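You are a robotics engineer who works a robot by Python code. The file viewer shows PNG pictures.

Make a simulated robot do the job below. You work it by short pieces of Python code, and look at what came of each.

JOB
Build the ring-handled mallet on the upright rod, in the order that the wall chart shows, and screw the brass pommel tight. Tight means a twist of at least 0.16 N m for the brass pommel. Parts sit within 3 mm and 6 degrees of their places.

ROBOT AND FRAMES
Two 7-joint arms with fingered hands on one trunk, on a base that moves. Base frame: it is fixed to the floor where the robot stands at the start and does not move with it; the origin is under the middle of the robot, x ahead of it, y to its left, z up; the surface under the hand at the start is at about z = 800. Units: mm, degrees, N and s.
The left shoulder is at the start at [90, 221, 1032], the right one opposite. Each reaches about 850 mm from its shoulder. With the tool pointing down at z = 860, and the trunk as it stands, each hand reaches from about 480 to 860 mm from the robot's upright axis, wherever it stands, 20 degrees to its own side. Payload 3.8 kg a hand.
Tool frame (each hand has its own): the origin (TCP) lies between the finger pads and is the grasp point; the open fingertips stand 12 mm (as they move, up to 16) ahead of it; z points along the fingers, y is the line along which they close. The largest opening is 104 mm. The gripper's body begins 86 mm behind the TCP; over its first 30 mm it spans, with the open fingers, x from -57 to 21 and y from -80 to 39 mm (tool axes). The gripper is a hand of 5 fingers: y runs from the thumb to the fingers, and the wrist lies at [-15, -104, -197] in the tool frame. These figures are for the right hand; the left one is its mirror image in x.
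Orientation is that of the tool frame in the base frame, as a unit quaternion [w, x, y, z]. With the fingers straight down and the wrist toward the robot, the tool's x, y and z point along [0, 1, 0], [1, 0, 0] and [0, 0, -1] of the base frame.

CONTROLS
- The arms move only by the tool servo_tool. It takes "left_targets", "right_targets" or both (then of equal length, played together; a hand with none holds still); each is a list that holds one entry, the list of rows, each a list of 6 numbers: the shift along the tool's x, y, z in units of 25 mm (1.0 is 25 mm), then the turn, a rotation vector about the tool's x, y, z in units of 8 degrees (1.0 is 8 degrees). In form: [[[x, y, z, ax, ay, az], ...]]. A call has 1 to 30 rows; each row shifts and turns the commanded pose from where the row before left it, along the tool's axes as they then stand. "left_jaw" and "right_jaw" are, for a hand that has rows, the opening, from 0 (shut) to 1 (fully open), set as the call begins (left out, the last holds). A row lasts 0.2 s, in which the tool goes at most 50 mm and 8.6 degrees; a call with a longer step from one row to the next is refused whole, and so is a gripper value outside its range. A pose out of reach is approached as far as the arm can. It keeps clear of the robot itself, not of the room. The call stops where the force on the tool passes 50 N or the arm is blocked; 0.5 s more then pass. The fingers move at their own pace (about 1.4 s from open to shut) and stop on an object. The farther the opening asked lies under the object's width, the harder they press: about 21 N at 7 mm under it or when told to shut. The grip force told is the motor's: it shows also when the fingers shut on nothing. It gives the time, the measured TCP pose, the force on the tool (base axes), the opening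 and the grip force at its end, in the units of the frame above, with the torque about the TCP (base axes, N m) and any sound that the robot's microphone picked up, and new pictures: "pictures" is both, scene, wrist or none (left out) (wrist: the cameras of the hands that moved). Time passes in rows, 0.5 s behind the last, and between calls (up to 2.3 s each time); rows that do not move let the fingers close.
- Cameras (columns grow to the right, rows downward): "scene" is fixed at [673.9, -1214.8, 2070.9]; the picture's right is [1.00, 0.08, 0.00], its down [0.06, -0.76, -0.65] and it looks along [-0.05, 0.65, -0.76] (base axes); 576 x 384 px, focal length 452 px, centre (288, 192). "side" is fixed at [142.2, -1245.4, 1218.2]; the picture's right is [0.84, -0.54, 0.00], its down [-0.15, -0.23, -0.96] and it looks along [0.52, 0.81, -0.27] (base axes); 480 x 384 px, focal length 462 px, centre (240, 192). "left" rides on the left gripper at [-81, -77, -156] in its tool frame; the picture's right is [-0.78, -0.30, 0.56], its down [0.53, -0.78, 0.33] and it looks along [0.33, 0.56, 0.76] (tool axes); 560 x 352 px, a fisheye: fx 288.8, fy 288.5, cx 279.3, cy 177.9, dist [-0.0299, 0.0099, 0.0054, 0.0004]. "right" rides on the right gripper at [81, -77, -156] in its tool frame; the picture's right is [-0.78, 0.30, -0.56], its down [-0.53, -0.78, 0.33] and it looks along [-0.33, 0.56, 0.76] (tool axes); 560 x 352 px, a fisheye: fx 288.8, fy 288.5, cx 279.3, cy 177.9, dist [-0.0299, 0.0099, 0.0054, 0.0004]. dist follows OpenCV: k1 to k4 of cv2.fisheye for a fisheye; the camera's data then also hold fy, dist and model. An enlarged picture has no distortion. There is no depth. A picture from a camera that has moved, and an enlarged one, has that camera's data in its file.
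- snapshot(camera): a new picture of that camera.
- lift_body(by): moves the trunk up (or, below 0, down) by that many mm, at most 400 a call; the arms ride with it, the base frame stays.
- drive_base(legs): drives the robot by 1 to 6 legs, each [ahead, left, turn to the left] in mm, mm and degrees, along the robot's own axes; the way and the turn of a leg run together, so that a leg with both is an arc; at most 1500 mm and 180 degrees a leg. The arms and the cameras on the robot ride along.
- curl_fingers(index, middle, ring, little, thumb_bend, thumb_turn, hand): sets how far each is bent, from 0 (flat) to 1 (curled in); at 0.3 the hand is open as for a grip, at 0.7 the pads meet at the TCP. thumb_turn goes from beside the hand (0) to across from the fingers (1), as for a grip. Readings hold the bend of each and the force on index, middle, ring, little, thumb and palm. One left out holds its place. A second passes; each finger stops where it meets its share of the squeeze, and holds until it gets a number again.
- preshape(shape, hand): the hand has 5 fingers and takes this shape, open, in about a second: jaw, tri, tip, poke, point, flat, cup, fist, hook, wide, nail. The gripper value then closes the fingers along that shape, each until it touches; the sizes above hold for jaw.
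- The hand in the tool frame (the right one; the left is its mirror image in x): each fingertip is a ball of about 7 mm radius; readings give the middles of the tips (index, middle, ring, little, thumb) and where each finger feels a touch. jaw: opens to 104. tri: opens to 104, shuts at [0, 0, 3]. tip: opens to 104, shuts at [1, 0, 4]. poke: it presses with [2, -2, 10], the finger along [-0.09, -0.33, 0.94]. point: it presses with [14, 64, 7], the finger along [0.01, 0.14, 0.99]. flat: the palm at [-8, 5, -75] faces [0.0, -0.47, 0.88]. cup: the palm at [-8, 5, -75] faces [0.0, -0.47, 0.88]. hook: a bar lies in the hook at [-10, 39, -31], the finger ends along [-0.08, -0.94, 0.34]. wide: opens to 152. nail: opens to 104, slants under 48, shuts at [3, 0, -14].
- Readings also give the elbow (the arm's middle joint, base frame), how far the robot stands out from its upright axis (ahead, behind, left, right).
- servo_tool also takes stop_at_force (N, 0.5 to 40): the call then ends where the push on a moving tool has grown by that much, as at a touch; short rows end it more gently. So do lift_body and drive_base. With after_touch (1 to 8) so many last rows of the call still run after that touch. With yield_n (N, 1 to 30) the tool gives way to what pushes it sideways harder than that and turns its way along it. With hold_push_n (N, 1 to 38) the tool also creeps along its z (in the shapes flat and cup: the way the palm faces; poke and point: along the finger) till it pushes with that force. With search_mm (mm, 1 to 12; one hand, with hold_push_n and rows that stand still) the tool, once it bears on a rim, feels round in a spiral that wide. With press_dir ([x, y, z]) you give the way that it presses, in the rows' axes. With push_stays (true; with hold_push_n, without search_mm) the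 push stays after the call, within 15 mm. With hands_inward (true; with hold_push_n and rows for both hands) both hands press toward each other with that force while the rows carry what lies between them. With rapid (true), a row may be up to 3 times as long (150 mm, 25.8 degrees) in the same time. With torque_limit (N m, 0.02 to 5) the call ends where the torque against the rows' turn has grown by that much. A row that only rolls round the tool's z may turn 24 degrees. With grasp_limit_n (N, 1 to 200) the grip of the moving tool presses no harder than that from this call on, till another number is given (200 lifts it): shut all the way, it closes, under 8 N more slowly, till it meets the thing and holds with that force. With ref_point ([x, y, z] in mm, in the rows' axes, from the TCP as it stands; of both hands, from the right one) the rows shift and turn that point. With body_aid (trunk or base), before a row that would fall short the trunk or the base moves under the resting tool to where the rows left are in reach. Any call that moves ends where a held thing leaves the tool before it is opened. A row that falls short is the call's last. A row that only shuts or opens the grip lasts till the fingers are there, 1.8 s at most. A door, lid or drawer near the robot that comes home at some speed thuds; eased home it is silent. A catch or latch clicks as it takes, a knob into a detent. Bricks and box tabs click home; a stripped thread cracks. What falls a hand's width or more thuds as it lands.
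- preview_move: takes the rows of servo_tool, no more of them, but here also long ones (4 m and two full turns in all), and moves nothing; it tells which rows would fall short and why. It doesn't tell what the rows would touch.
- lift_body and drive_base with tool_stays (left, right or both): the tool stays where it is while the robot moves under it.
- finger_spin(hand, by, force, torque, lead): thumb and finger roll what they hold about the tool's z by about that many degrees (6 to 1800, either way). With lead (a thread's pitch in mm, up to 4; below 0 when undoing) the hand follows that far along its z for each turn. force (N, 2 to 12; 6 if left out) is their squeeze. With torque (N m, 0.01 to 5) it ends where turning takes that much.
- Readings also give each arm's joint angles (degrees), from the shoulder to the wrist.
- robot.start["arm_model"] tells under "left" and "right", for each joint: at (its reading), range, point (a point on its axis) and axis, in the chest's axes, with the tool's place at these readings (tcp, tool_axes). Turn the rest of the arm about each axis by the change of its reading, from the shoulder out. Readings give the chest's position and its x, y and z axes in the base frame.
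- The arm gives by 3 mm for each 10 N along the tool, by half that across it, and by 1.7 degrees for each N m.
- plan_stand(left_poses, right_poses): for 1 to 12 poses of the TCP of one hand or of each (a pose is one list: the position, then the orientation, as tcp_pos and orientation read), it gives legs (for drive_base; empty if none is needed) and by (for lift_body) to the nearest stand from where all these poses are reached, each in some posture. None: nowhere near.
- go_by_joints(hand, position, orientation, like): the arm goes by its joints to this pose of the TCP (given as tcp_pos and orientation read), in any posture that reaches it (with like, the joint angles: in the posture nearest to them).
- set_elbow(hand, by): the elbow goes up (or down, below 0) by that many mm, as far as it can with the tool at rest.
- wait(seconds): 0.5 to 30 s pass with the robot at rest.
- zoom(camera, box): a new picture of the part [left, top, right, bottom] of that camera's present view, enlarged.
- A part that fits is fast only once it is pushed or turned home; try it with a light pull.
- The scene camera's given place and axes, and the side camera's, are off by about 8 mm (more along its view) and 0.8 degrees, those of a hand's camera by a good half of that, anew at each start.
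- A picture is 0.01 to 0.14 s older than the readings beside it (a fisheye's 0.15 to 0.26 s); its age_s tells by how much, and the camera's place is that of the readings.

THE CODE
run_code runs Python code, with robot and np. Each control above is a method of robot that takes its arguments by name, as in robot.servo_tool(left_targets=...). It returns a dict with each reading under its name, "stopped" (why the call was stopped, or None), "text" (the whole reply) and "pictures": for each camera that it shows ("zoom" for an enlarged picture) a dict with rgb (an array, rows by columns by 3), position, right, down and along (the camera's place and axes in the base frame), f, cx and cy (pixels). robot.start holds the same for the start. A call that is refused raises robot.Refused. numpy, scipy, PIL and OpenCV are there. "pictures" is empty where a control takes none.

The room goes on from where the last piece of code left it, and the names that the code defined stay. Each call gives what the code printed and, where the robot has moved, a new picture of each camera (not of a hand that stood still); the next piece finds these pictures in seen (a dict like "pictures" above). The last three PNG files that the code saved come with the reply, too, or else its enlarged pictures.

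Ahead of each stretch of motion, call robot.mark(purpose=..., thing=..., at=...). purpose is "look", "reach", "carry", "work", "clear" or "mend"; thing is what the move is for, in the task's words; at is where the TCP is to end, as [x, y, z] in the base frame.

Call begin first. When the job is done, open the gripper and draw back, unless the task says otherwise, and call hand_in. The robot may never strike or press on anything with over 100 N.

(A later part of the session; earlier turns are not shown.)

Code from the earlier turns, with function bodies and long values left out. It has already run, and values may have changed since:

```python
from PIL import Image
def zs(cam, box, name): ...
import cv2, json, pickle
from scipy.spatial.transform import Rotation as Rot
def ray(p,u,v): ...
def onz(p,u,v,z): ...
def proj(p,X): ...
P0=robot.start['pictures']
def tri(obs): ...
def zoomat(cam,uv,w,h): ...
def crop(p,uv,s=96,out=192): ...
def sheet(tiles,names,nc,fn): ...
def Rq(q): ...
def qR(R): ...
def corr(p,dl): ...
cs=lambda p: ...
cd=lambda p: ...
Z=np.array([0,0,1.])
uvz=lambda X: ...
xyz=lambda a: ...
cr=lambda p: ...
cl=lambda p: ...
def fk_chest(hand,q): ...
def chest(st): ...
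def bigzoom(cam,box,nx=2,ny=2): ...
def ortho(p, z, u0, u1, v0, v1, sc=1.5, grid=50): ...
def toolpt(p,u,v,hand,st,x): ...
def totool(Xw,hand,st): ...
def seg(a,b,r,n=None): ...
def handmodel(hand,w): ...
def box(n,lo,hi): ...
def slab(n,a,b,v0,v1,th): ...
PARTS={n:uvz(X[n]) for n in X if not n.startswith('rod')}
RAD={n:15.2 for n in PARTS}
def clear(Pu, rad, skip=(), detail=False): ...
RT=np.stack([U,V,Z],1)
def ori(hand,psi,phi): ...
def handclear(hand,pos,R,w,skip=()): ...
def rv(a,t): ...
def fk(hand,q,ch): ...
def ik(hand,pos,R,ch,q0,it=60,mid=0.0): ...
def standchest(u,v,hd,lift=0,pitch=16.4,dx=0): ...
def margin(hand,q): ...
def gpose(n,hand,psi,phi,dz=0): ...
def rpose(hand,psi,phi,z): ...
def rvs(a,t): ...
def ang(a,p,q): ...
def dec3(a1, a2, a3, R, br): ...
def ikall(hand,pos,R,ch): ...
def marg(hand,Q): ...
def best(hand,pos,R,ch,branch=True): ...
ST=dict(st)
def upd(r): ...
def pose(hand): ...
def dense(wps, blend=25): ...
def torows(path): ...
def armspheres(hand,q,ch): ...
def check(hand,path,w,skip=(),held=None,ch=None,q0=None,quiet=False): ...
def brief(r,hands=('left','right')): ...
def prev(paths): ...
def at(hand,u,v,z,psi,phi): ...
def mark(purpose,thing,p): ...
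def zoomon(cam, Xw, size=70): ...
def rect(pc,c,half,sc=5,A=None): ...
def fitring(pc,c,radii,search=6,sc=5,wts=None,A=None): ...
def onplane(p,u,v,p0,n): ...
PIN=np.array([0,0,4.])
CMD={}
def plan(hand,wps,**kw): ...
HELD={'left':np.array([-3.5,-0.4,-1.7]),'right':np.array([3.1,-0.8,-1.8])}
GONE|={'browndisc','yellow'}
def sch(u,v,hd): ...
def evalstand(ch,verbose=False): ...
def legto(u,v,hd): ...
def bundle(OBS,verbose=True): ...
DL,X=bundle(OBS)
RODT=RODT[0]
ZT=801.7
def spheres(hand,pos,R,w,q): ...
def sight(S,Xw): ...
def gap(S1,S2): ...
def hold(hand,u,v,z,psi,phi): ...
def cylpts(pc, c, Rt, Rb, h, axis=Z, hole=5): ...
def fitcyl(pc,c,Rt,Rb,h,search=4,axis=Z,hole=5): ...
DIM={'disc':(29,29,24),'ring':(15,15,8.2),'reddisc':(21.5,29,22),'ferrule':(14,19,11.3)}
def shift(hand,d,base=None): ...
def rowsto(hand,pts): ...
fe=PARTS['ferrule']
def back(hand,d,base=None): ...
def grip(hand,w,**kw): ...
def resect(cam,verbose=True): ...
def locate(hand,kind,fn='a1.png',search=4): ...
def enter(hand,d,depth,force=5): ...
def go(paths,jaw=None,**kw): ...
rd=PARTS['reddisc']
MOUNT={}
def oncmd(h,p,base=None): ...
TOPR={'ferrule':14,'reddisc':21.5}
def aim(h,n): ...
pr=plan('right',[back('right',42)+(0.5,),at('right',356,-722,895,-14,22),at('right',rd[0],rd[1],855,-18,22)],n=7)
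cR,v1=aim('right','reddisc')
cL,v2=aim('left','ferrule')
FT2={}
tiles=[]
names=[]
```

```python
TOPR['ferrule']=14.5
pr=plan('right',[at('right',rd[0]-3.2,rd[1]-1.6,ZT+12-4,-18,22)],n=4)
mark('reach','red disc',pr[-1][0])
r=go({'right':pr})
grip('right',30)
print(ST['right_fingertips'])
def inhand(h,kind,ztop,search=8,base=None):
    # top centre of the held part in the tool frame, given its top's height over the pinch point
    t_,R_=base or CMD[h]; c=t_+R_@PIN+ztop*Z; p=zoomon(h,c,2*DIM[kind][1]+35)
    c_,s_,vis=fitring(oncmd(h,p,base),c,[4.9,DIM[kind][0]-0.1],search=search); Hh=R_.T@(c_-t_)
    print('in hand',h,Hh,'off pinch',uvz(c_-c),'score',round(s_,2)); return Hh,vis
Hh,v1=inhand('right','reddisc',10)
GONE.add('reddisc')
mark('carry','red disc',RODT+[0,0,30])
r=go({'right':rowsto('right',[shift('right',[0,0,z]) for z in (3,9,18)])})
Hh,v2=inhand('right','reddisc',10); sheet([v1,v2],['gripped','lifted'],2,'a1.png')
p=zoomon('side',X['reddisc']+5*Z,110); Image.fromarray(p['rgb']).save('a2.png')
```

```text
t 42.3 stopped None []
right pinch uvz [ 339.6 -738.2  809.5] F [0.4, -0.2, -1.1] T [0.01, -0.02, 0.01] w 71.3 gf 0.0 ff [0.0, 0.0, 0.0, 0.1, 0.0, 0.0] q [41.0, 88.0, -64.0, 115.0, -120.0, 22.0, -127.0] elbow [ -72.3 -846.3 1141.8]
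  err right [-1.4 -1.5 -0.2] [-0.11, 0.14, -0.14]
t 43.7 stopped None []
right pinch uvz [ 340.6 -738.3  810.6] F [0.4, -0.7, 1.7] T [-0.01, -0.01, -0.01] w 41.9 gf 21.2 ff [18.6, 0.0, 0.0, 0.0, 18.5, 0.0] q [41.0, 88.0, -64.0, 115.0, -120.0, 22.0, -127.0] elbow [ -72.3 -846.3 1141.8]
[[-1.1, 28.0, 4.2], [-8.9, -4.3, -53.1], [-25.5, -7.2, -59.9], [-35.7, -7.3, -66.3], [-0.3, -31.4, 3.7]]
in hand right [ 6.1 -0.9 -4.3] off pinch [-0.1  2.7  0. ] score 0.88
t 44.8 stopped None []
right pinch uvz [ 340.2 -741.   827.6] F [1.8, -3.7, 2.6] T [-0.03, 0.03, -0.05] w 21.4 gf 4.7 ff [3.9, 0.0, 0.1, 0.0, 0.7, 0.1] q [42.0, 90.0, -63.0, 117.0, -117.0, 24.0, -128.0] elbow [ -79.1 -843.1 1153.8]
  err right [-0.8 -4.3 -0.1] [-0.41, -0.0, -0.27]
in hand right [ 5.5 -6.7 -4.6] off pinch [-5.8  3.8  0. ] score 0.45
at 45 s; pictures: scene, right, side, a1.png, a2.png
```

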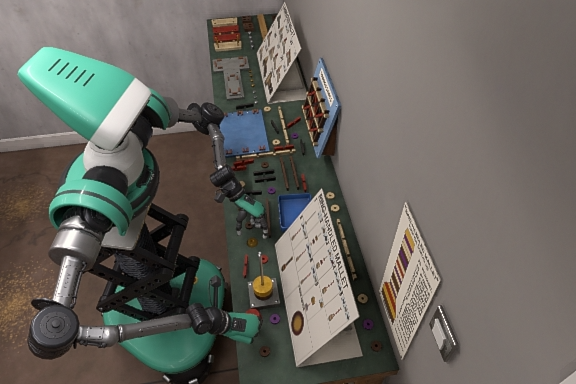

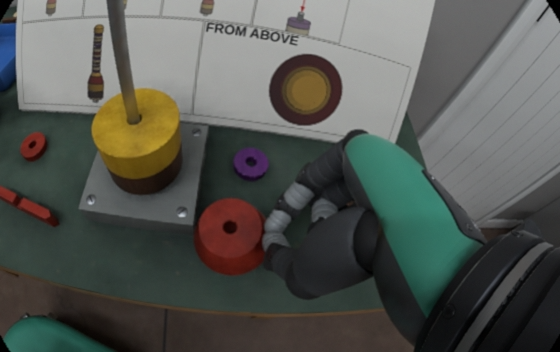

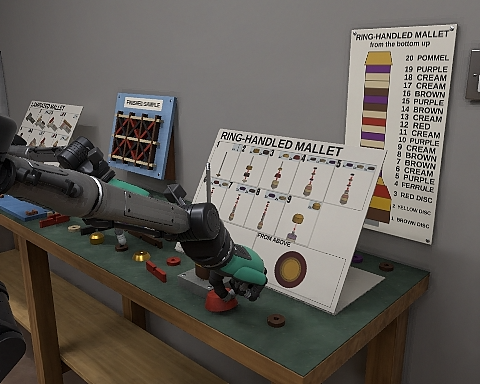

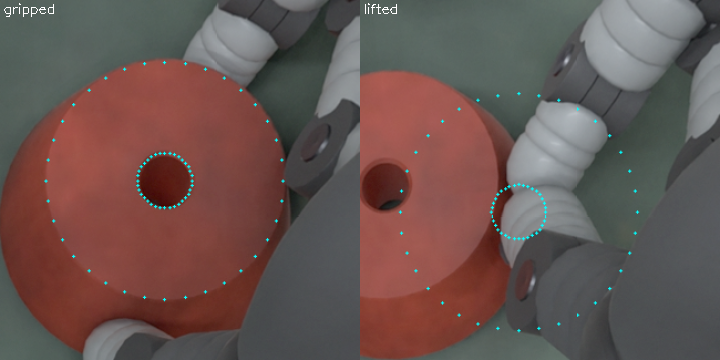

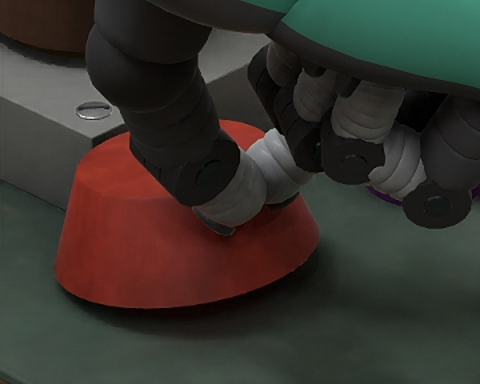

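```python
print(r['text'])
GONE.discard('reddisc')
c0=X['reddisc']+xyz([0,20,-8])
a=zoomon('right',c0,130); b=zoomon('scene',c0,130); c_=zoomon('left',c0,150); d_=zoomon('side',c0,150)
Image.fromarray(np.hstack([a['rgb'],c_['rgb']])).save('a1.png'); Image.fromarray(np.hstack([b['rgb'],d_['rgb']])).save('a2.png')
```

```text
time: 44.8
left_tcp_pos: [475.2, -330.2, 849.6]
left_orientation: [0.13, 0.719, 0.669, -0.137]
left_contact_force: [-0.5, -0.3, 0.6]
left_wrist_torque: [-0.01, 0.01, 0.02]
left_gripper_width: 71.9
left_gripper_force: 0.1
left_shape: tip
left_bend: [0.43, 0.93, 0.95, 0.96, 0.42, 1.0]
left_finger forces: [0.0, 0.0, 0.0, 0.0, 0.0, 0.0]
left_fingertips: [[-0.1, 42.6, 3.6], [8.6, -4.1, -46.9], [25.0, -7.5, -56.5], [35.5, -9.4, -61.9], [-0.1, -43.4, 3.3]]
left_joint angles: [48.3, 42.7, -69.2, 126.2, 23.3, -67.7, 81.9]
left_elbow: [264.5, 71.5, 1000.5]
right_tcp_pos: [511.5, -636.4, 831.3]
right_orientation: [-0.127, 0.719, 0.67, 0.138]
right_contact_force: [1.8, -3.7, 2.6]
right_wrist_torque: [-0.03, 0.03, -0.05]
right_gripper_width: 21.4
right_gripper_force: 4.7
right_shape: tip
right_bend: [0.71, 1.0, 1.0, 1.0, 0.63, 1.0]
right_finger forces: [3.9, 0.0, 0.1, 0.0, 0.7, 0.1]
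right_fingertips: [[1.7, 7.2, 0.4], [-9.8, -2.0, -58.8], [-24.8, -5.3, -65.1], [-36.8, -5.0, -71.4], [0.8, -6.5, -0.7]]
right_touch: [[4.7, 6.0, 7.8], -, -, -, [3.5, -6.1, 6.0]]
right_joint angles: [41.7, 89.6, -63.1, 116.6, -117.2, 24.0, -128.5]
right_elbow: [130.1, -836.8, 1153.8]
right joints allow a turn about the tool's z of: [330.0, 0.0]
trunk travel left (down, up): [-246.0, 211.0]
robot x, y, heading: [57.5, -323.1, -0.0]
stands out: [493.0, 348.0, 462.0, 577.0]
chest position: [63.7, -325.1, 1174.6]
chest axes: [[0.9931, 0.0, -0.1176], [0.0001, 1.0, 0.0003], [0.1176, -0.0003, 0.9931]]
at 45 s; pictures: a1.png, a2.png
```

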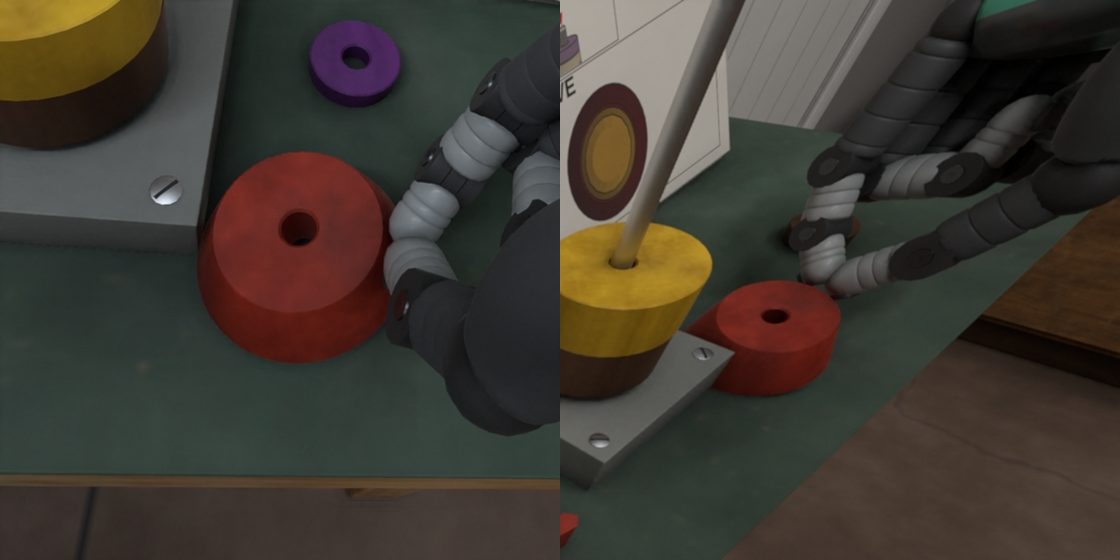

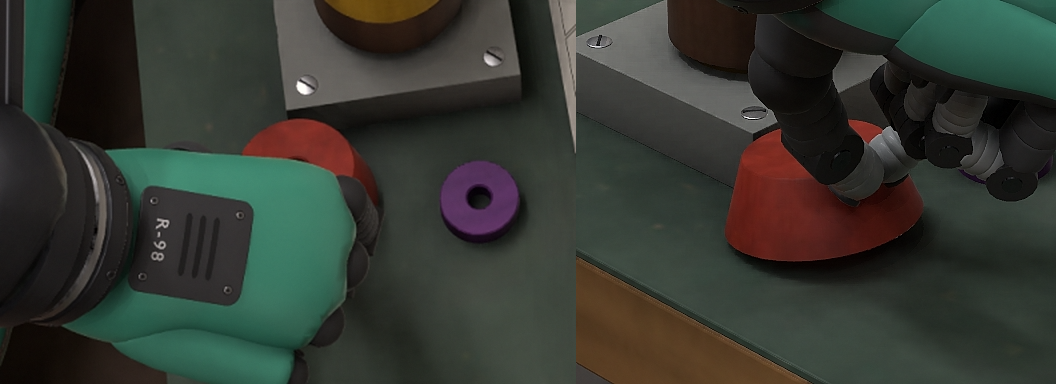

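```python
mark('mend','red disc',shift('right',[0,-12,45])[0])
r=go({'right':rowsto('right',[shift('right',d) for d in ([0,-1,-3],[0,-3,-6],[0,-6,-8],[0,-11,-6],[0,-13,6],[0,-4,24],[0,8,38],[1,14,42])])})
c0=X['reddisc']+xyz([0,14,0])
fix=resect('right')
p=zoomon('right',c0,110); c_,s_,vis=fitring(fix(p),c0,[4.9,21.2],search=14); print(uvz(c_),s_)
pc=corr(zoomon('side',c_-8*Z,110),DL['side']); cuv,s2_,vis2=fitcyl(pc,c_,21.3,29,22); print(s2_, uvz(tri([(pc,*cuv),(fix(p),*proj(fix(p),c_))])[0]))
sheet([cv2.resize(vis,(400,400)),vis2],['hand','side'],2,'a1.png')
```

```text
t 45.6 stopped stopped in row 2 (right hand): the held thing left the tool; the commanded pose is now the measured one []
right pinch uvz [ 340.2 -738.2  825.9] F [-0.2, -0.3, -1.3] T [-0.02, -0.01, 0.0] w 30.6 gf 0.0 ff [0.2, 0.0, 0.0, 0.0, 0.0, 0.0] q [42.0, 89.0, -63.0, 116.0, -117.0, 24.0, -128.0] elbow [ -80.1 -842.7 1153.4]
  err right [ -1.8 -15.5 -43.8] [-0.15, -0.01, -0.17]
resect right [('P1', [-2.5, -0.9]), ('R1', [-2.4, -2.7])] shift [1.  0.7 1.1] [0.1, -0.11, 0.05] rms 0.05
[ 351.9 -715.7  823.8] 0.8990963163194421
0.5952898801457799 [ 351.8 -715.7  824.2]
at 46 s; pictures: scene, right, side, a1.png
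```

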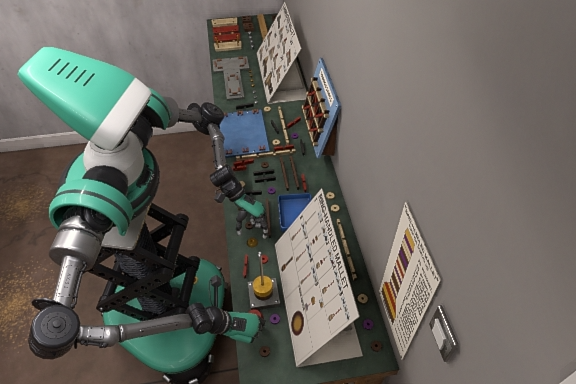

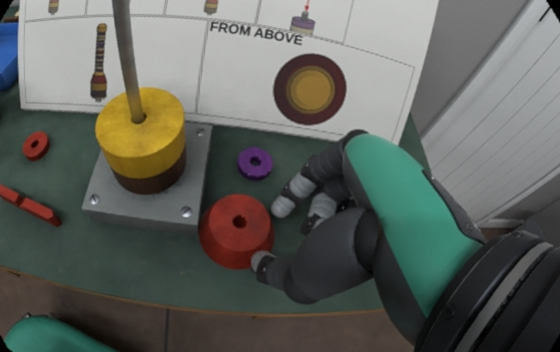

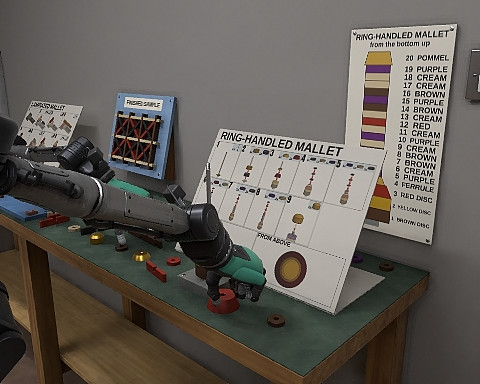

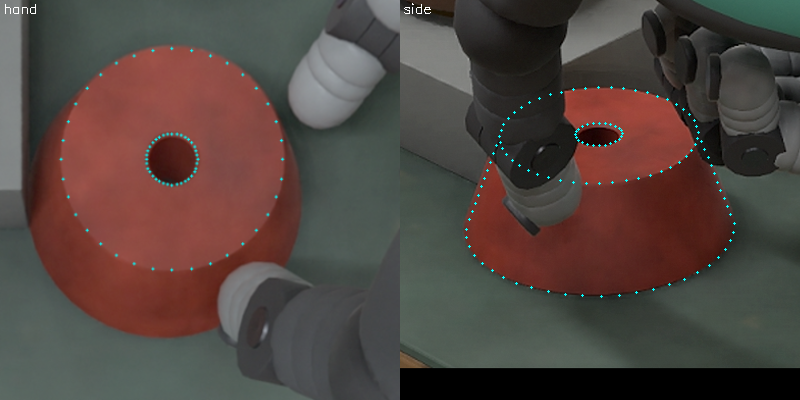

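```python
X['reddisc']=xyz([351.8,-715.7,823.8]); PARTS['reddisc']=uvz(X['reddisc']); rd=PARTS['reddisc']
pr=plan('right',[shift('right',[0,-3,20]),at('right',rd[0]-2.5,rd[1]-1.5,858,-22,21)],n=4,blend=10); check('right',pr,31)
mark('mend','red disc',pr[-1][0])
r=go({'right':pr})
r=upd(robot.preshape(shape='tri',hand='right')); brief(r,('right',)); print(ST['right_fingertips'])
cR,v1=aim('right','reddisc')
```

```text
right 4 rows {'hand': ((0.4, 'tip', 'reddisc'), 1), 'arm': (171, 'rod', 4), 'margin': [27, 24, 22, 21], 'q': [-8.0, 84.0, -6.0, 123.0, -126.0, 37.0, -120.0]}
t 47.5 stopped None []
right pinch uvz [ 348.8 -718.   858.1] F [-0.7, 0.2, -0.6] T [0.0, 0.02, 0.0] w 30.5 gf 0.0 ff [0.0, 0.0, 0.0, 0.0, 0.0, 0.0] q [44.0, 89.0, -60.0, 123.0, -127.0, 33.0, -113.0] elbow [ -78.1 -842.7 1156.9]
  err right [-0.5 -0.8  0.1] [-0.44, -0.01, -0.31]
t 48.4 stopped None []
right pinch uvz [ 348.8 -718.   858.1] F [-1.2, 1.0, 0.4] T [-0.04, 0.0, -0.03] w 94.9 gf 0.2 ff [0.0, 0.0, 0.1, 0.0, 0.0, 0.0] q [44.0, 90.0, -60.0, 123.0, -127.0, 33.0, -113.0] elbow [ -78.1 -842.7 1156.9]
[[8.1, 53.7, 4.2], [-10.3, 50.4, 4.5], [-25.3, -6.6, -55.9], [-35.8, -8.2, -62.2], [0.2, -57.4, 1.8]]
aim right reddisc [ 349.4 -715.9  823.8] map diff [-2.4 -0.2  0. ] score 0.9
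at 49 s; pictures: scene, right, side, 460_zoom.png
```

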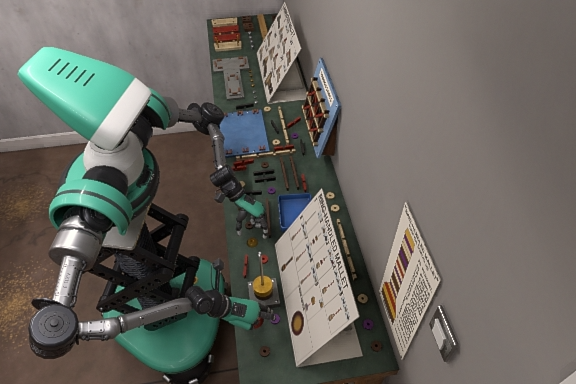

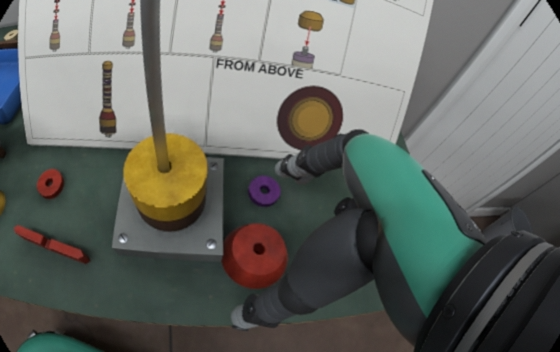

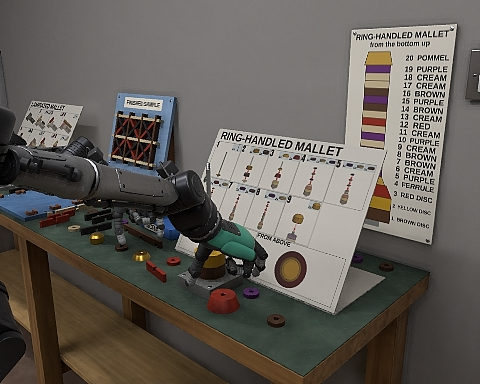

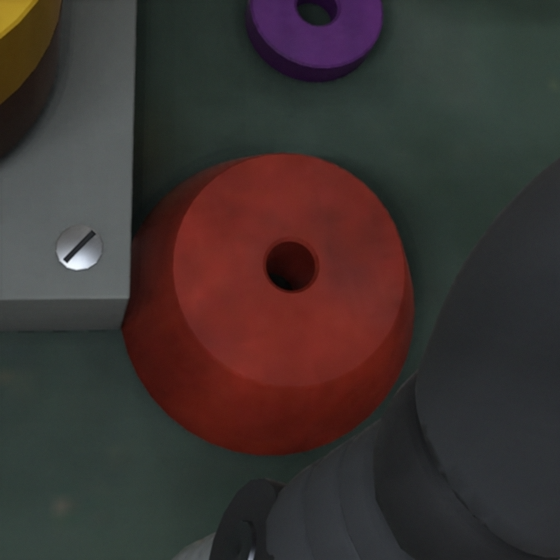

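```python
pr=plan('right',[at('right',350.0,-715.6,838,-22,21),at('right',350.0,-715.6,812.5,-22,21)+(0.7,)],n=5,blend=8)
mark('reach','red disc',pr[-1][0])
r=go({'right':pr},{'right':64}); print(ST['right_fingertips'])
grip('right',0,grasp_limit_n=8); print(ST['right_fingertips'],ST.get('right_touch'))
Hh,v1=inhand('right','reddisc',9)
p=zoomon('side',X['reddisc']-5*Z,110); sheet([cv2.resize(v1,(384,384)),p['rgb'][:,48:432]],['gripped','side'],2,'a1.png')
```

```text
t 50.4 stopped None []
right pinch uvz [ 348.6 -715.6  812.1] F [-0.1, 0.8, 0.3] T [0.0, -0.01, 0.0] w 61.6 gf 0.1 ff [0.0, 0.7, 0.0, 0.0, 0.1, 0.0] q [40.0, 85.0, -63.0, 119.0, -137.0, 30.0, -109.0] elbow [ -65.1 -840.8 1134. ]
  err right [-1.4  0.  -0.4] [-0.44, -0.01, -0.31]
[[8.6, 37.6, 5.5], [-8.7, 37.5, 4.9], [-25.1, -7.1, -55.0], [-35.8, -8.2, -62.2], [0.3, -37.9, 2.7]]
t 51.8 stopped None []
right pinch uvz [ 348.9 -716.1  811.8] F [0.9, 0.0, 2.2] T [0.01, 0.0, -0.01] w 45.3 gf 7.5 ff [2.2, 3.4, 0.1, 0.1, 4.6, 0.0] q [40.0, 85.0, -63.0, 119.0, -137.0, 30.0, -109.0] elbow [ -65.1 -840.8 1134. ]
[[9.0, 28.0, 4.0], [-9.3, 30.5, 3.4], [-24.6, -7.7, -56.7], [-36.3, -8.5, -62.8], [-0.1, -31.8, 2.9]] [[5.8, 22.7, 5.4], [-7.4, 25.5, 5.5], None, None, [-0.5, -25.4, 5.1]]
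in hand right [ 2.3 -0.8 -4.8] off pinch [-1.1 -0.6  0. ] score 0.88
at 52 s; pictures: scene, right, side, a1.png
```

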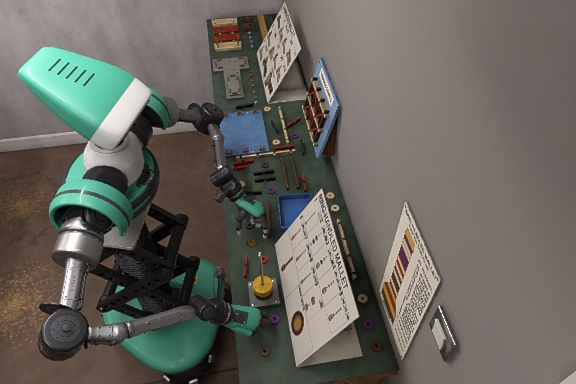

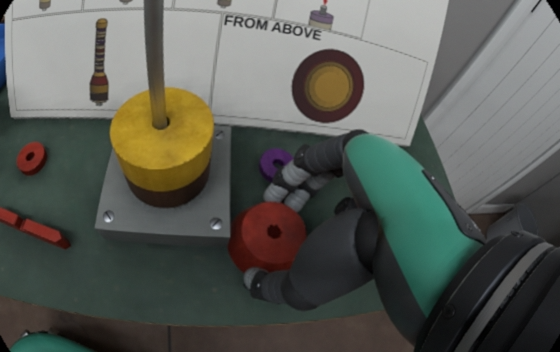

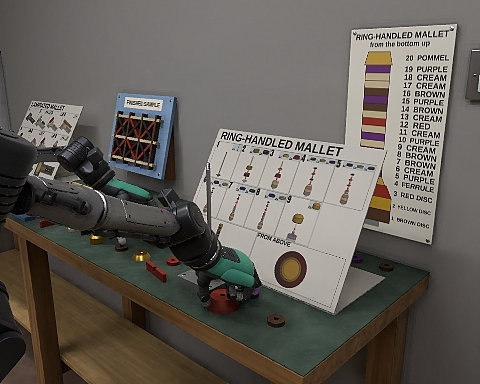

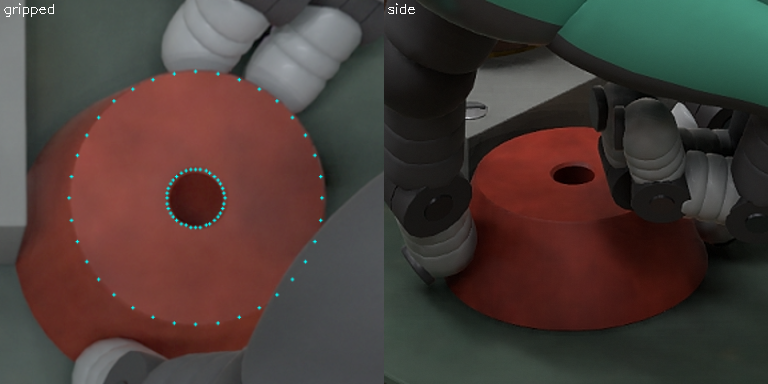

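```python
mark('carry','red disc',RODT+[0,0,30])
r=go({'right':rowsto('right',[shift('right',d) for d in ([0,-1,2.5],[0,-3,7],[0,-5,14])])})
print(ST['right_fingertips'],ST.get('right_touch'))
Hh,v1=inhand('right','reddisc',9)
HELD['right']=Hh; c=CMD['right'][0]+CMD['right'][1]@Hh
pc=corr(zoomon('side',c-10*Z,100),DL['side']); cuv,s2_,vis2=fitcyl(pc,c,21.3,29,22,search=6)
sheet([cv2.resize(v1,(400,400)),vis2],['lifted','side'],2,'a1.png')
```

```text
t 52.9 stopped None []
right pinch uvz [ 349.6 -721.1  827.8] F [0.9, -0.7, 2.1] T [0.01, 0.0, -0.02] w 32.6 gf 6.2 ff [0.4, 2.3, 0.1, 0.1, 3.0, 0.0] q [41.0, 87.0, -62.0, 120.0, -132.0, 30.0, -111.0] elbow [ -72.5 -843.8 1143.4]
  err right [-0.4 -0.5  1.3] [-0.44, -0.01, -0.31]
[[7.5, 19.0, 3.9], [-9.2, 24.1, 3.5], [-25.0, -5.6, -65.5], [-36.9, -5.9, -70.5], [1.4, -21.6, 1.9]] [[4.5, 21.0, 11.0], [-6.1, 19.8, 9.4], None, None, [-3.5, -23.2, 9.6]]
in hand right [ 5.4 -6.  -3.6] off pinch [-4.7  4.4  0. ] score 0.63
at 53 s; pictures: scene, right, side, a1.png
```

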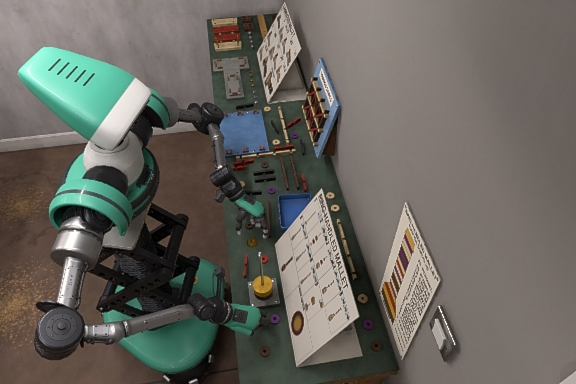

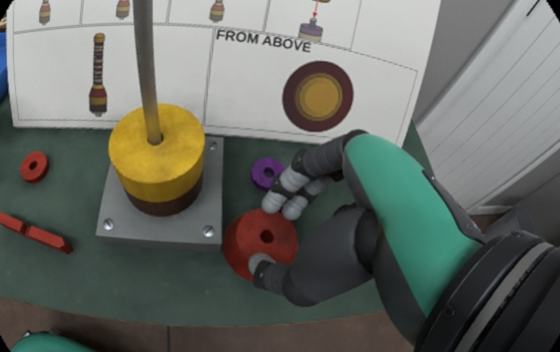

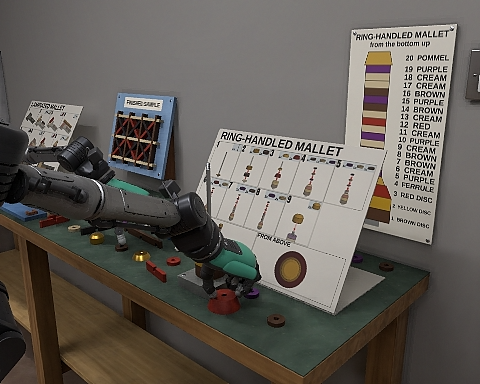

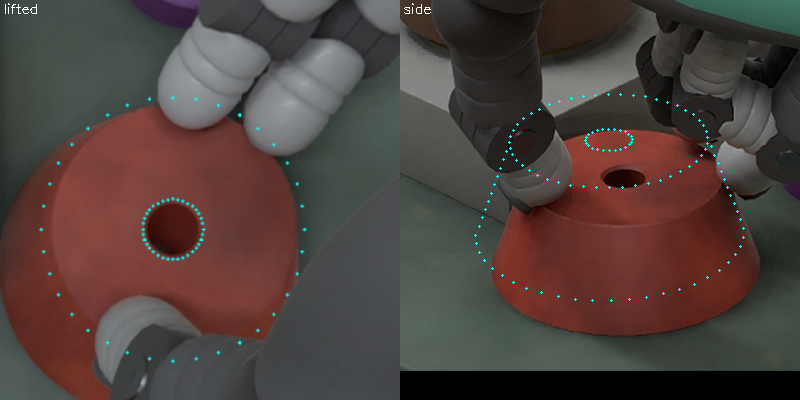

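```python
mark('reach','ferrule',xyz([fe[0],fe[1],ZT+5]))
r=upd(robot.preshape(shape='nail',hand='left')); print(ST['left_fingertips'])
pl=plan('left',[at('left',fe[0]-2.0,fe[1]-1.5,828,-18,12)],n=4); check('left',pl,46,('ferrule',))
r=go({'left':pl},{'left':47}); print(ST['left_fingertips'],ST['left_bend'])
c=pose('left')[0]
a=zoomon('side',c,80); b=zoomon('scene',c,80); c_=zoomon('left',c,90); d_=zoomon('right',c,110)
Image.fromarray(np.hstack([a['rgb'],b['rgb']])).save('a1.png'); Image.fromarray(np.hstack([c_['rgb'],d_['rgb']])).save('a2.png')
```

```text
[[-0.7, 58.9, 2.0], [8.6, -4.1, -46.9], [25.0, -7.5, -56.5], [35.5, -9.4, -61.9], [-0.7, -59.8, 1.0]]
left 4 rows {'hand': ((31.6, 'tip', 'bar14'), 4), 'arm': (102, 'jigblk', 3), 'margin': [18, 19, 20, 20], 'q': [51.0, 37.0, -74.0, 123.0, 20.0, -78.0, 81.0]}
t 55.2 stopped None []
left pinch uvz [ 375.3 -435.5  829.9] F [0.6, 0.4, 0.3] T [0.0, 0.0, 0.0] w 50.8 gf 2.8 ff [0.0, 0.0, 0.0, 0.0, 0.1, 0.0] q [50.0, 37.0, -73.0, 124.0, 19.0, -78.0, 80.0] elbow [286.6 -22.3 993.6]
  err left [-0.2  1.5  1.9] [0.12, -0.38, -0.08]
[[-1.6, 26.8, -11.4], [9.3, -3.6, -48.0], [25.0, -7.5, -56.5], [37.0, -8.0, -63.4], [-1.7, -27.8, -13.1]] [0.63, 0.93, 0.96, 0.97, 0.39, 1.0]
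at 55 s; pictures: scene, left, side, a1.png, a2.png
```

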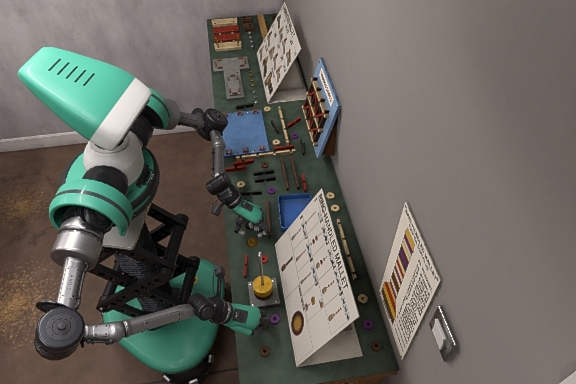

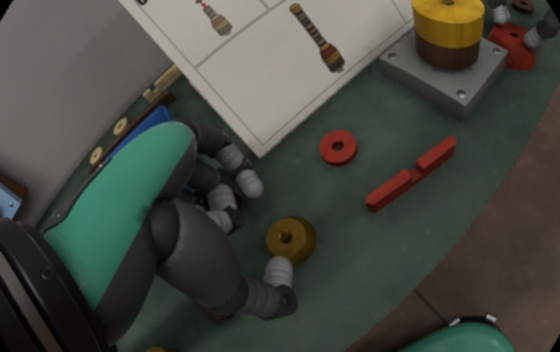

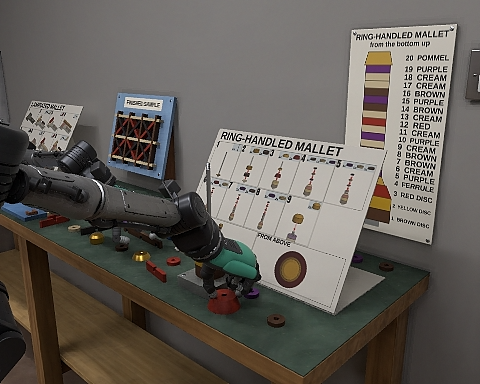

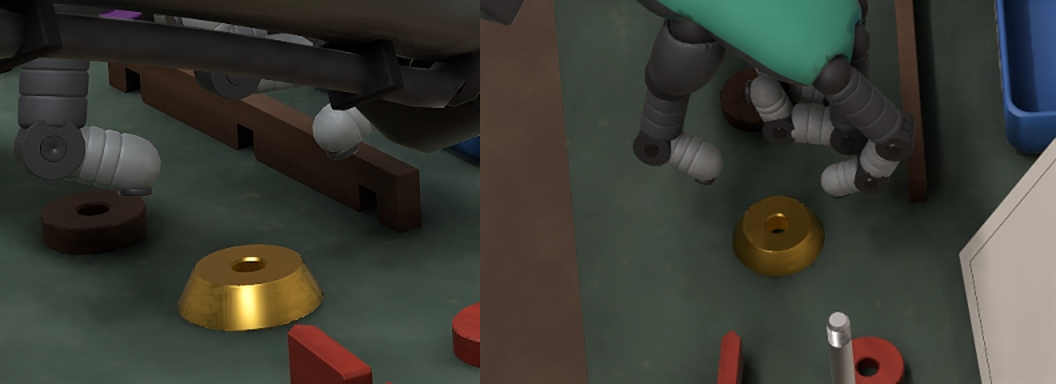

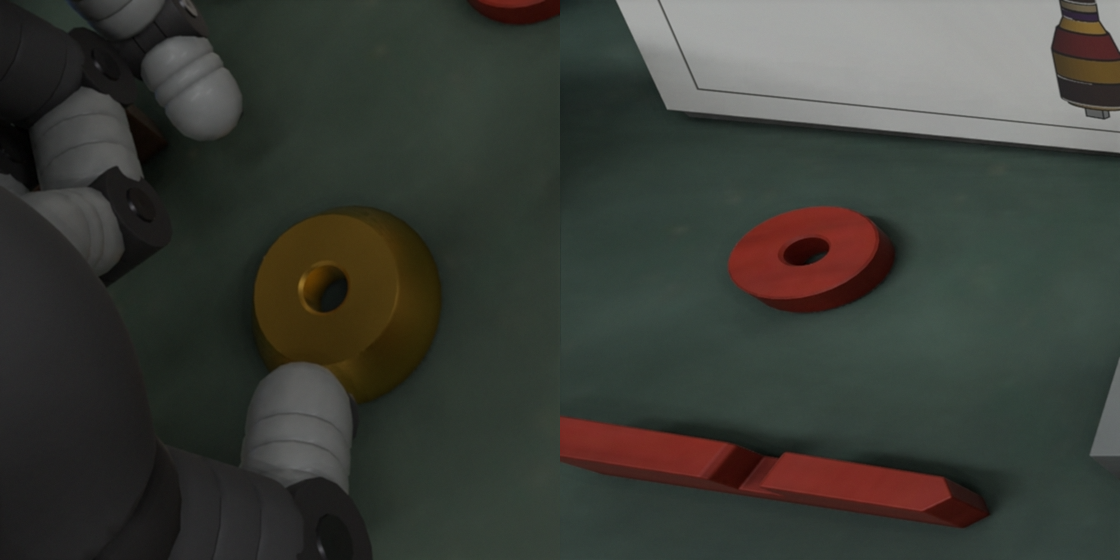

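```python
NP={'left':np.array([-1.7,-0.5,-12.2]),'right':np.array([1.7,-0.5,-12.2])}
def atn(hand,u,v,z,psi,phi): R=ori(hand,psi,phi); return xyz([u,v,z])-R@NP[hand],R
p=zoomon('left',X['ferrule'],70)
for dz in(0,-2,-4):
    c_,s_,vis=fitring(oncmd('left',p),X['ferrule']+dz*Z,[5,14.4],search=7); print(dz,uvz(c_),s_)
p=zoomon('left',X['R1'],70)
for dz in(0,-2,-4):
    c_,s_,vis=fitring(oncmd('left',p),X['R1']+dz*Z,[4.9,14.9],search=7); print('R1',dz,uvz(c_-X['R1']),s_)
r=upd(robot.wait(seconds=0.5)); print(ST['left_fingertips'],ST['left_gripper_width'],ST['right_fingertips'],ST['right_finger forces'],ST['right_contact_force'])
```

```text
0 [ 375.  -437.   813.1] 0.8282235362142661
-2 [ 375.9 -436.7  811.1] 0.8046229255790609
-4 [ 376.8 -436.4  809.1] 0.7584027060252762
R1 0 [-2.5 -1.   0. ] 0.9689618769605196
R1 -2 [-1.2 -1.6 -2. ] 0.9818684265625353
R1 -4 [ 0.1 -2.2 -4. ] 0.976526925725862
[[-1.0, 30.7, -14.6], [9.3, -3.8, -46.9], [25.3, -7.5, -54.6], [37.4, -7.8, -61.7], [-0.5, -31.0, -15.1]] 46.5 [[8.1, 16.5, 2.4], [-9.2, 24.0, 3.7], [-25.0, -3.6, -64.2], [-36.6, -5.3, -69.8], [1.4, -21.6, 1.9]] [0.0, 4.6, 0.0, 0.0, 4.6, 0.1] [0.8, 0.2, 3.4]
at 56 s; pictures: scene, left, side, 487_zoom.png, 489_zoom.png
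```

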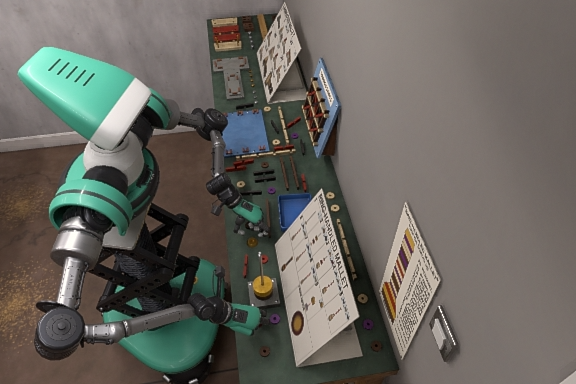

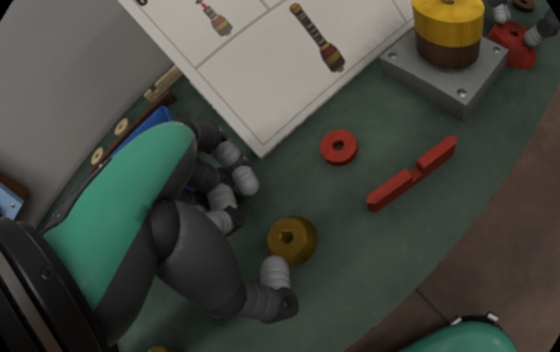

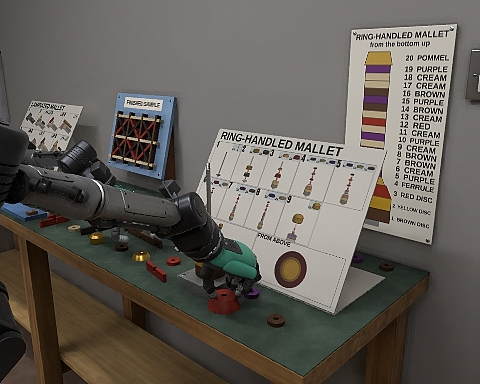

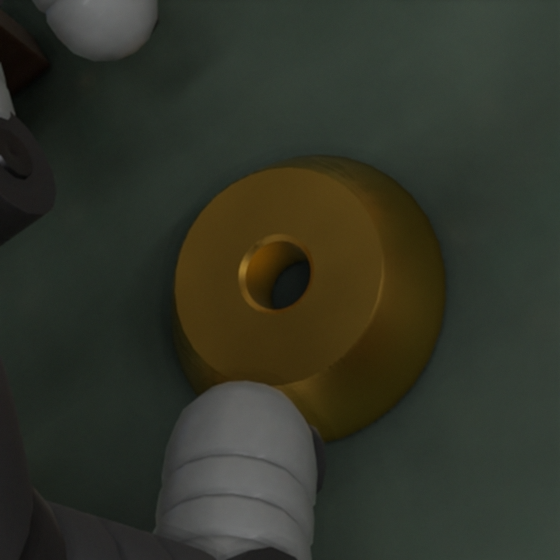

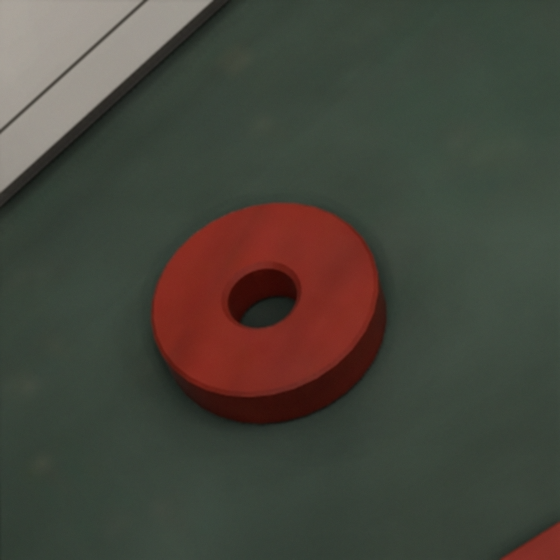

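```python
NP={'left':np.array([-1.2,0,-14.8]),'right':np.array([1.2,0,-14.8])}
tg=(375.9,-436.7)
pl=plan('left',[atn('left',*tg,828,-18,8),atn('left',*tg,815,-18,8)],n=3,blend=5)
r=go({'left':pl})
pl=rowsto('left',[shift('left',[0,0,-2.5*k]) for k in range(1,6)])
r=go({'left':pl},stop_at_force=2.5); print('nail pinch z',uvz(pose('left')[0]+pose('left')[1]@NP['left']),uvz(CMD['left'][0]+CMD['left'][1]@NP['left']),ST['left_fingertips'],ST.get('left_touch'))
c=X['ferrule']-5*Z
a=zoomon('side',c,70); b=zoomon('scene',c,80); c_=zoomon('left',c,90)
Image.fromarray(np.hstack([a['rgb'],b['rgb']])).save('a1.png'); Image.fromarray(c_['rgb']).save('a2.png')
```

```text
t 56.7 stopped None []
left pinch uvz [ 376.  -438.4  797.6] F [0.1, -0.8, -0.4] T [-0.01, 0.02, -0.02] w 47.9 gf 0.0 ff [0.0, 0.0, 0.0, 0.1, 0.1, 0.0] q [49.0, 34.0, -76.0, 119.0, 15.0, -79.0, 79.0] elbow [286.1 -39.4 982.9]
  err left [ 0.6 -0.3  1.4] [0.07, -0.23, -0.25]
t 58.3 stopped stopped in row 5 (left hand): the force on the tool changed by as much as was asked; the commanded pose now lies on the row's line, as far along as the tool got []
left pinch uvz [ 376.  -436.6  790.1] F [1.0, -0.2, 0.9] T [0.01, 0.0, 0.01] w 47.9 gf 0.1 ff [0.1, 0.0, 0.0, 0.0, 0.9, 0.0] q [49.0, 34.0, -76.0, 119.0, 14.0, -78.0, 79.0] elbow [284.  -33.9 980.8]
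  err left [0.6 1.4 6.4] [0.01, -0.13, -0.25]
nail pinch z [ 376.5 -435.3  808.9] [ 375.9 -436.7  808.9] [[-1.0, 30.7, -14.6], [9.3, -3.8, -46.9], [25.3, -7.5, -54.6], [36.3, -7.6, -61.9], [-0.5, -31.0, -15.1]] [None, None, None, None, [3.0, -26.4, -5.8]]
at 58 s; pictures: scene, left, side, a1.png, a2.png
```

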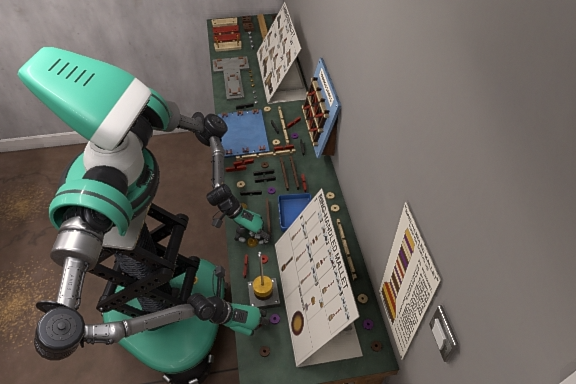

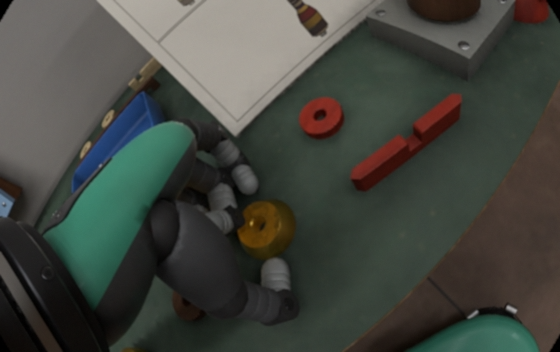

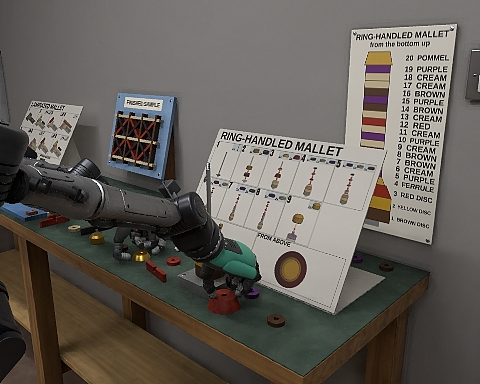

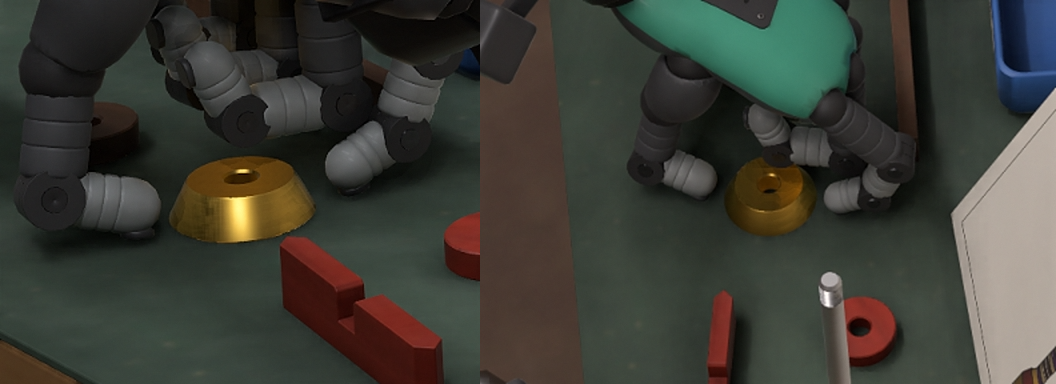

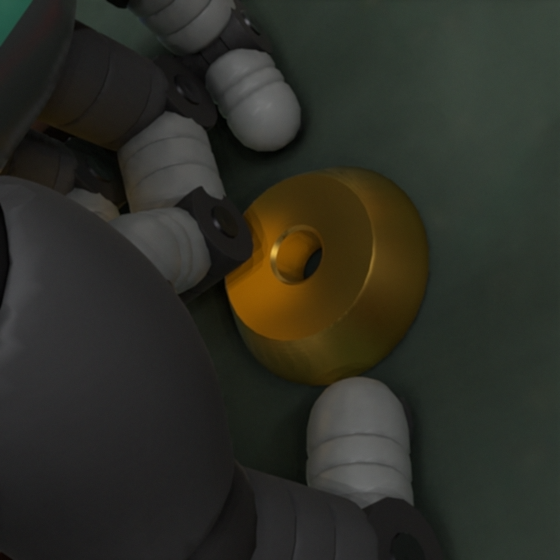

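```python
r=upd(robot.servo_tool(left_targets=[[[0]*6]*8],left_jaw=0,grasp_limit_n=5,hold_push_n=3)); brief(r,('left',)); print(ST['left_fingertips'],ST.get('left_touch'))
print('nail pinch',uvz(pose('left')[0]+pose('left')[1]@NP['left']))
c=X['ferrule']-5*Z
a=zoomon('side',c,50); b=zoomon('scene',c,80); c_=zoomon('left',c,70)
Image.fromarray(np.hstack([a['rgb'],b['rgb']])).save('a1.png'); Image.fromarray(c_['rgb']).save('a2.png')
```

```text
t 61.0 stopped None []
left pinch uvz [ 375.1 -437.6  791.5] F [-0.7, 1.4, 4.3] T [0.02, -0.01, 0.0] w 31.2 gf 5.1 ff [5.8, 0.0, 0.1, 0.1, 6.6, 0.0] q [49.0, 34.0, -76.0, 119.0, 14.0, -78.0, 79.0] elbow [282.8 -35.7 981.5]
[[-2.3, 22.2, -14.0], [8.6, -3.3, -57.5], [25.0, -4.6, -64.2], [37.0, -5.6, -69.1], [-2.4, -25.0, -15.4]] [[-1.6, 17.2, -7.1], None, None, None, [-0.3, -19.7, -7.3]]
nail pinch [ 375.4 -436.3  810.3]
at 61 s; pictures: scene, left, side, a1.png, a2.png
```

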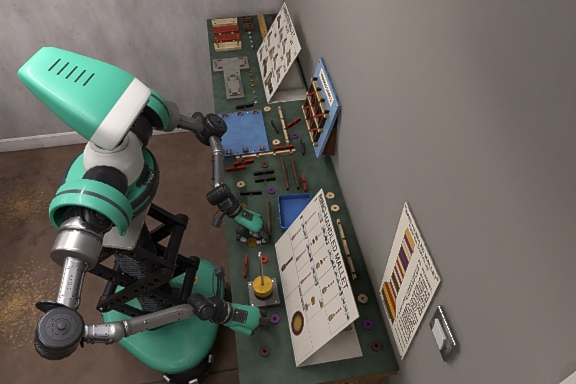

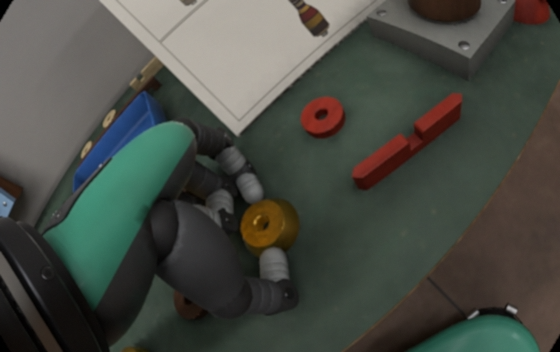

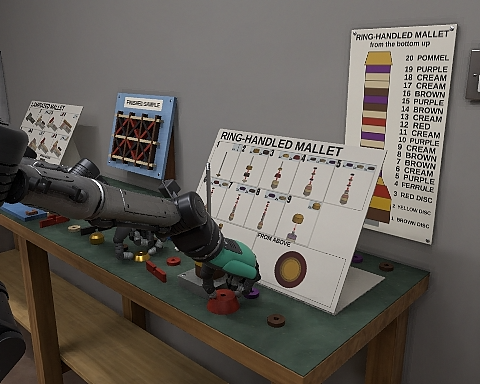

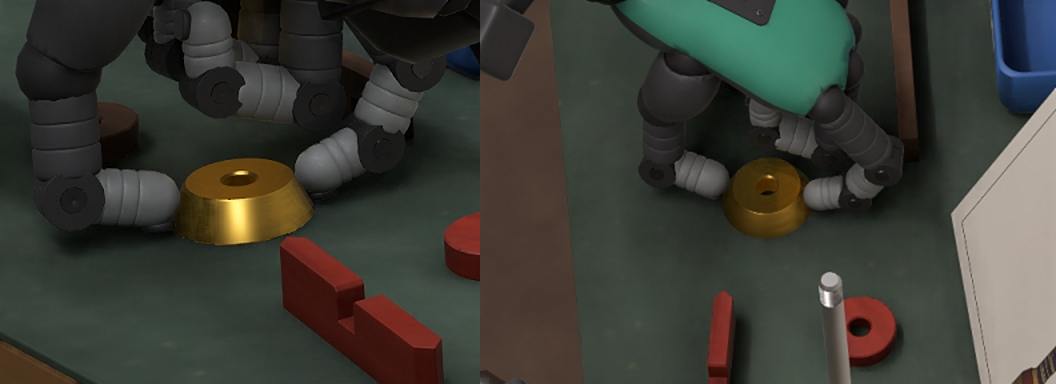

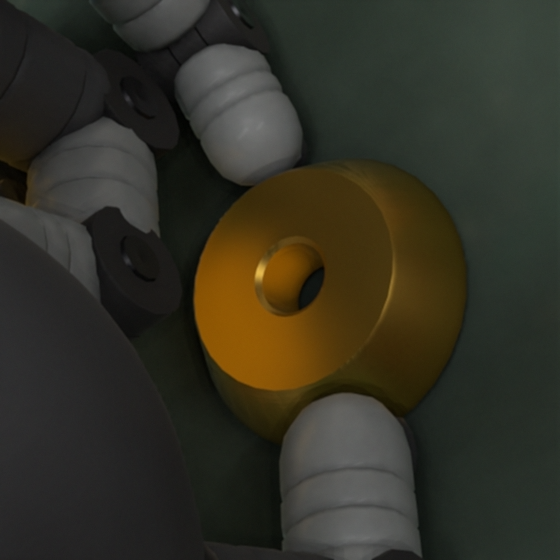

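```python
CMD['left']=(np.array([*CMD['left'][0][:2],pose('left')[0][2]]),CMD['left'][1])
mark('carry','ferrule',RODT+[0,0,20])
r=go({'left':rowsto('left',[shift('left',[0,0,3]),shift('left',[0,0,8])])}); print(ST['left_fingertips'],ST.get('left_touch'))
a=zoomon('side',c,50); b=zoomon('scene',c,80); c_=zoomon('left',c,70)
Image.fromarray(np.hstack([a['rgb'],b['rgb']])).save('a1.png'); Image.fromarray(c_['rgb']).save('a2.png')
```

```text
t 61.9 stopped None []
left pinch uvz [ 376.3 -438.2  798.9] F [-0.6, 1.1, 2.1] T [0.0, -0.03, -0.03] w 25.1 gf 4.9 ff [3.7, 0.0, 0.1, 0.0, 4.1, 0.1] q [49.0, 34.0, -76.0, 120.0, 15.0, -79.0, 79.0] elbow [285.9 -35.1 981.2]
  err left [ 0.8 -0.1 -0.6] [-0.09, -0.18, -0.25]
[[-2.8, 17.8, -13.8], [8.6, -3.3, -57.5], [25.0, -4.6, -64.2], [37.0, -5.6, -69.1], [-2.2, -22.2, -15.5]] [[-3.4, 14.4, -7.7], None, None, None, [-1.5, -15.7, -7.9]]
at 62 s; pictures: scene, left, side, a1.png, a2.png
```

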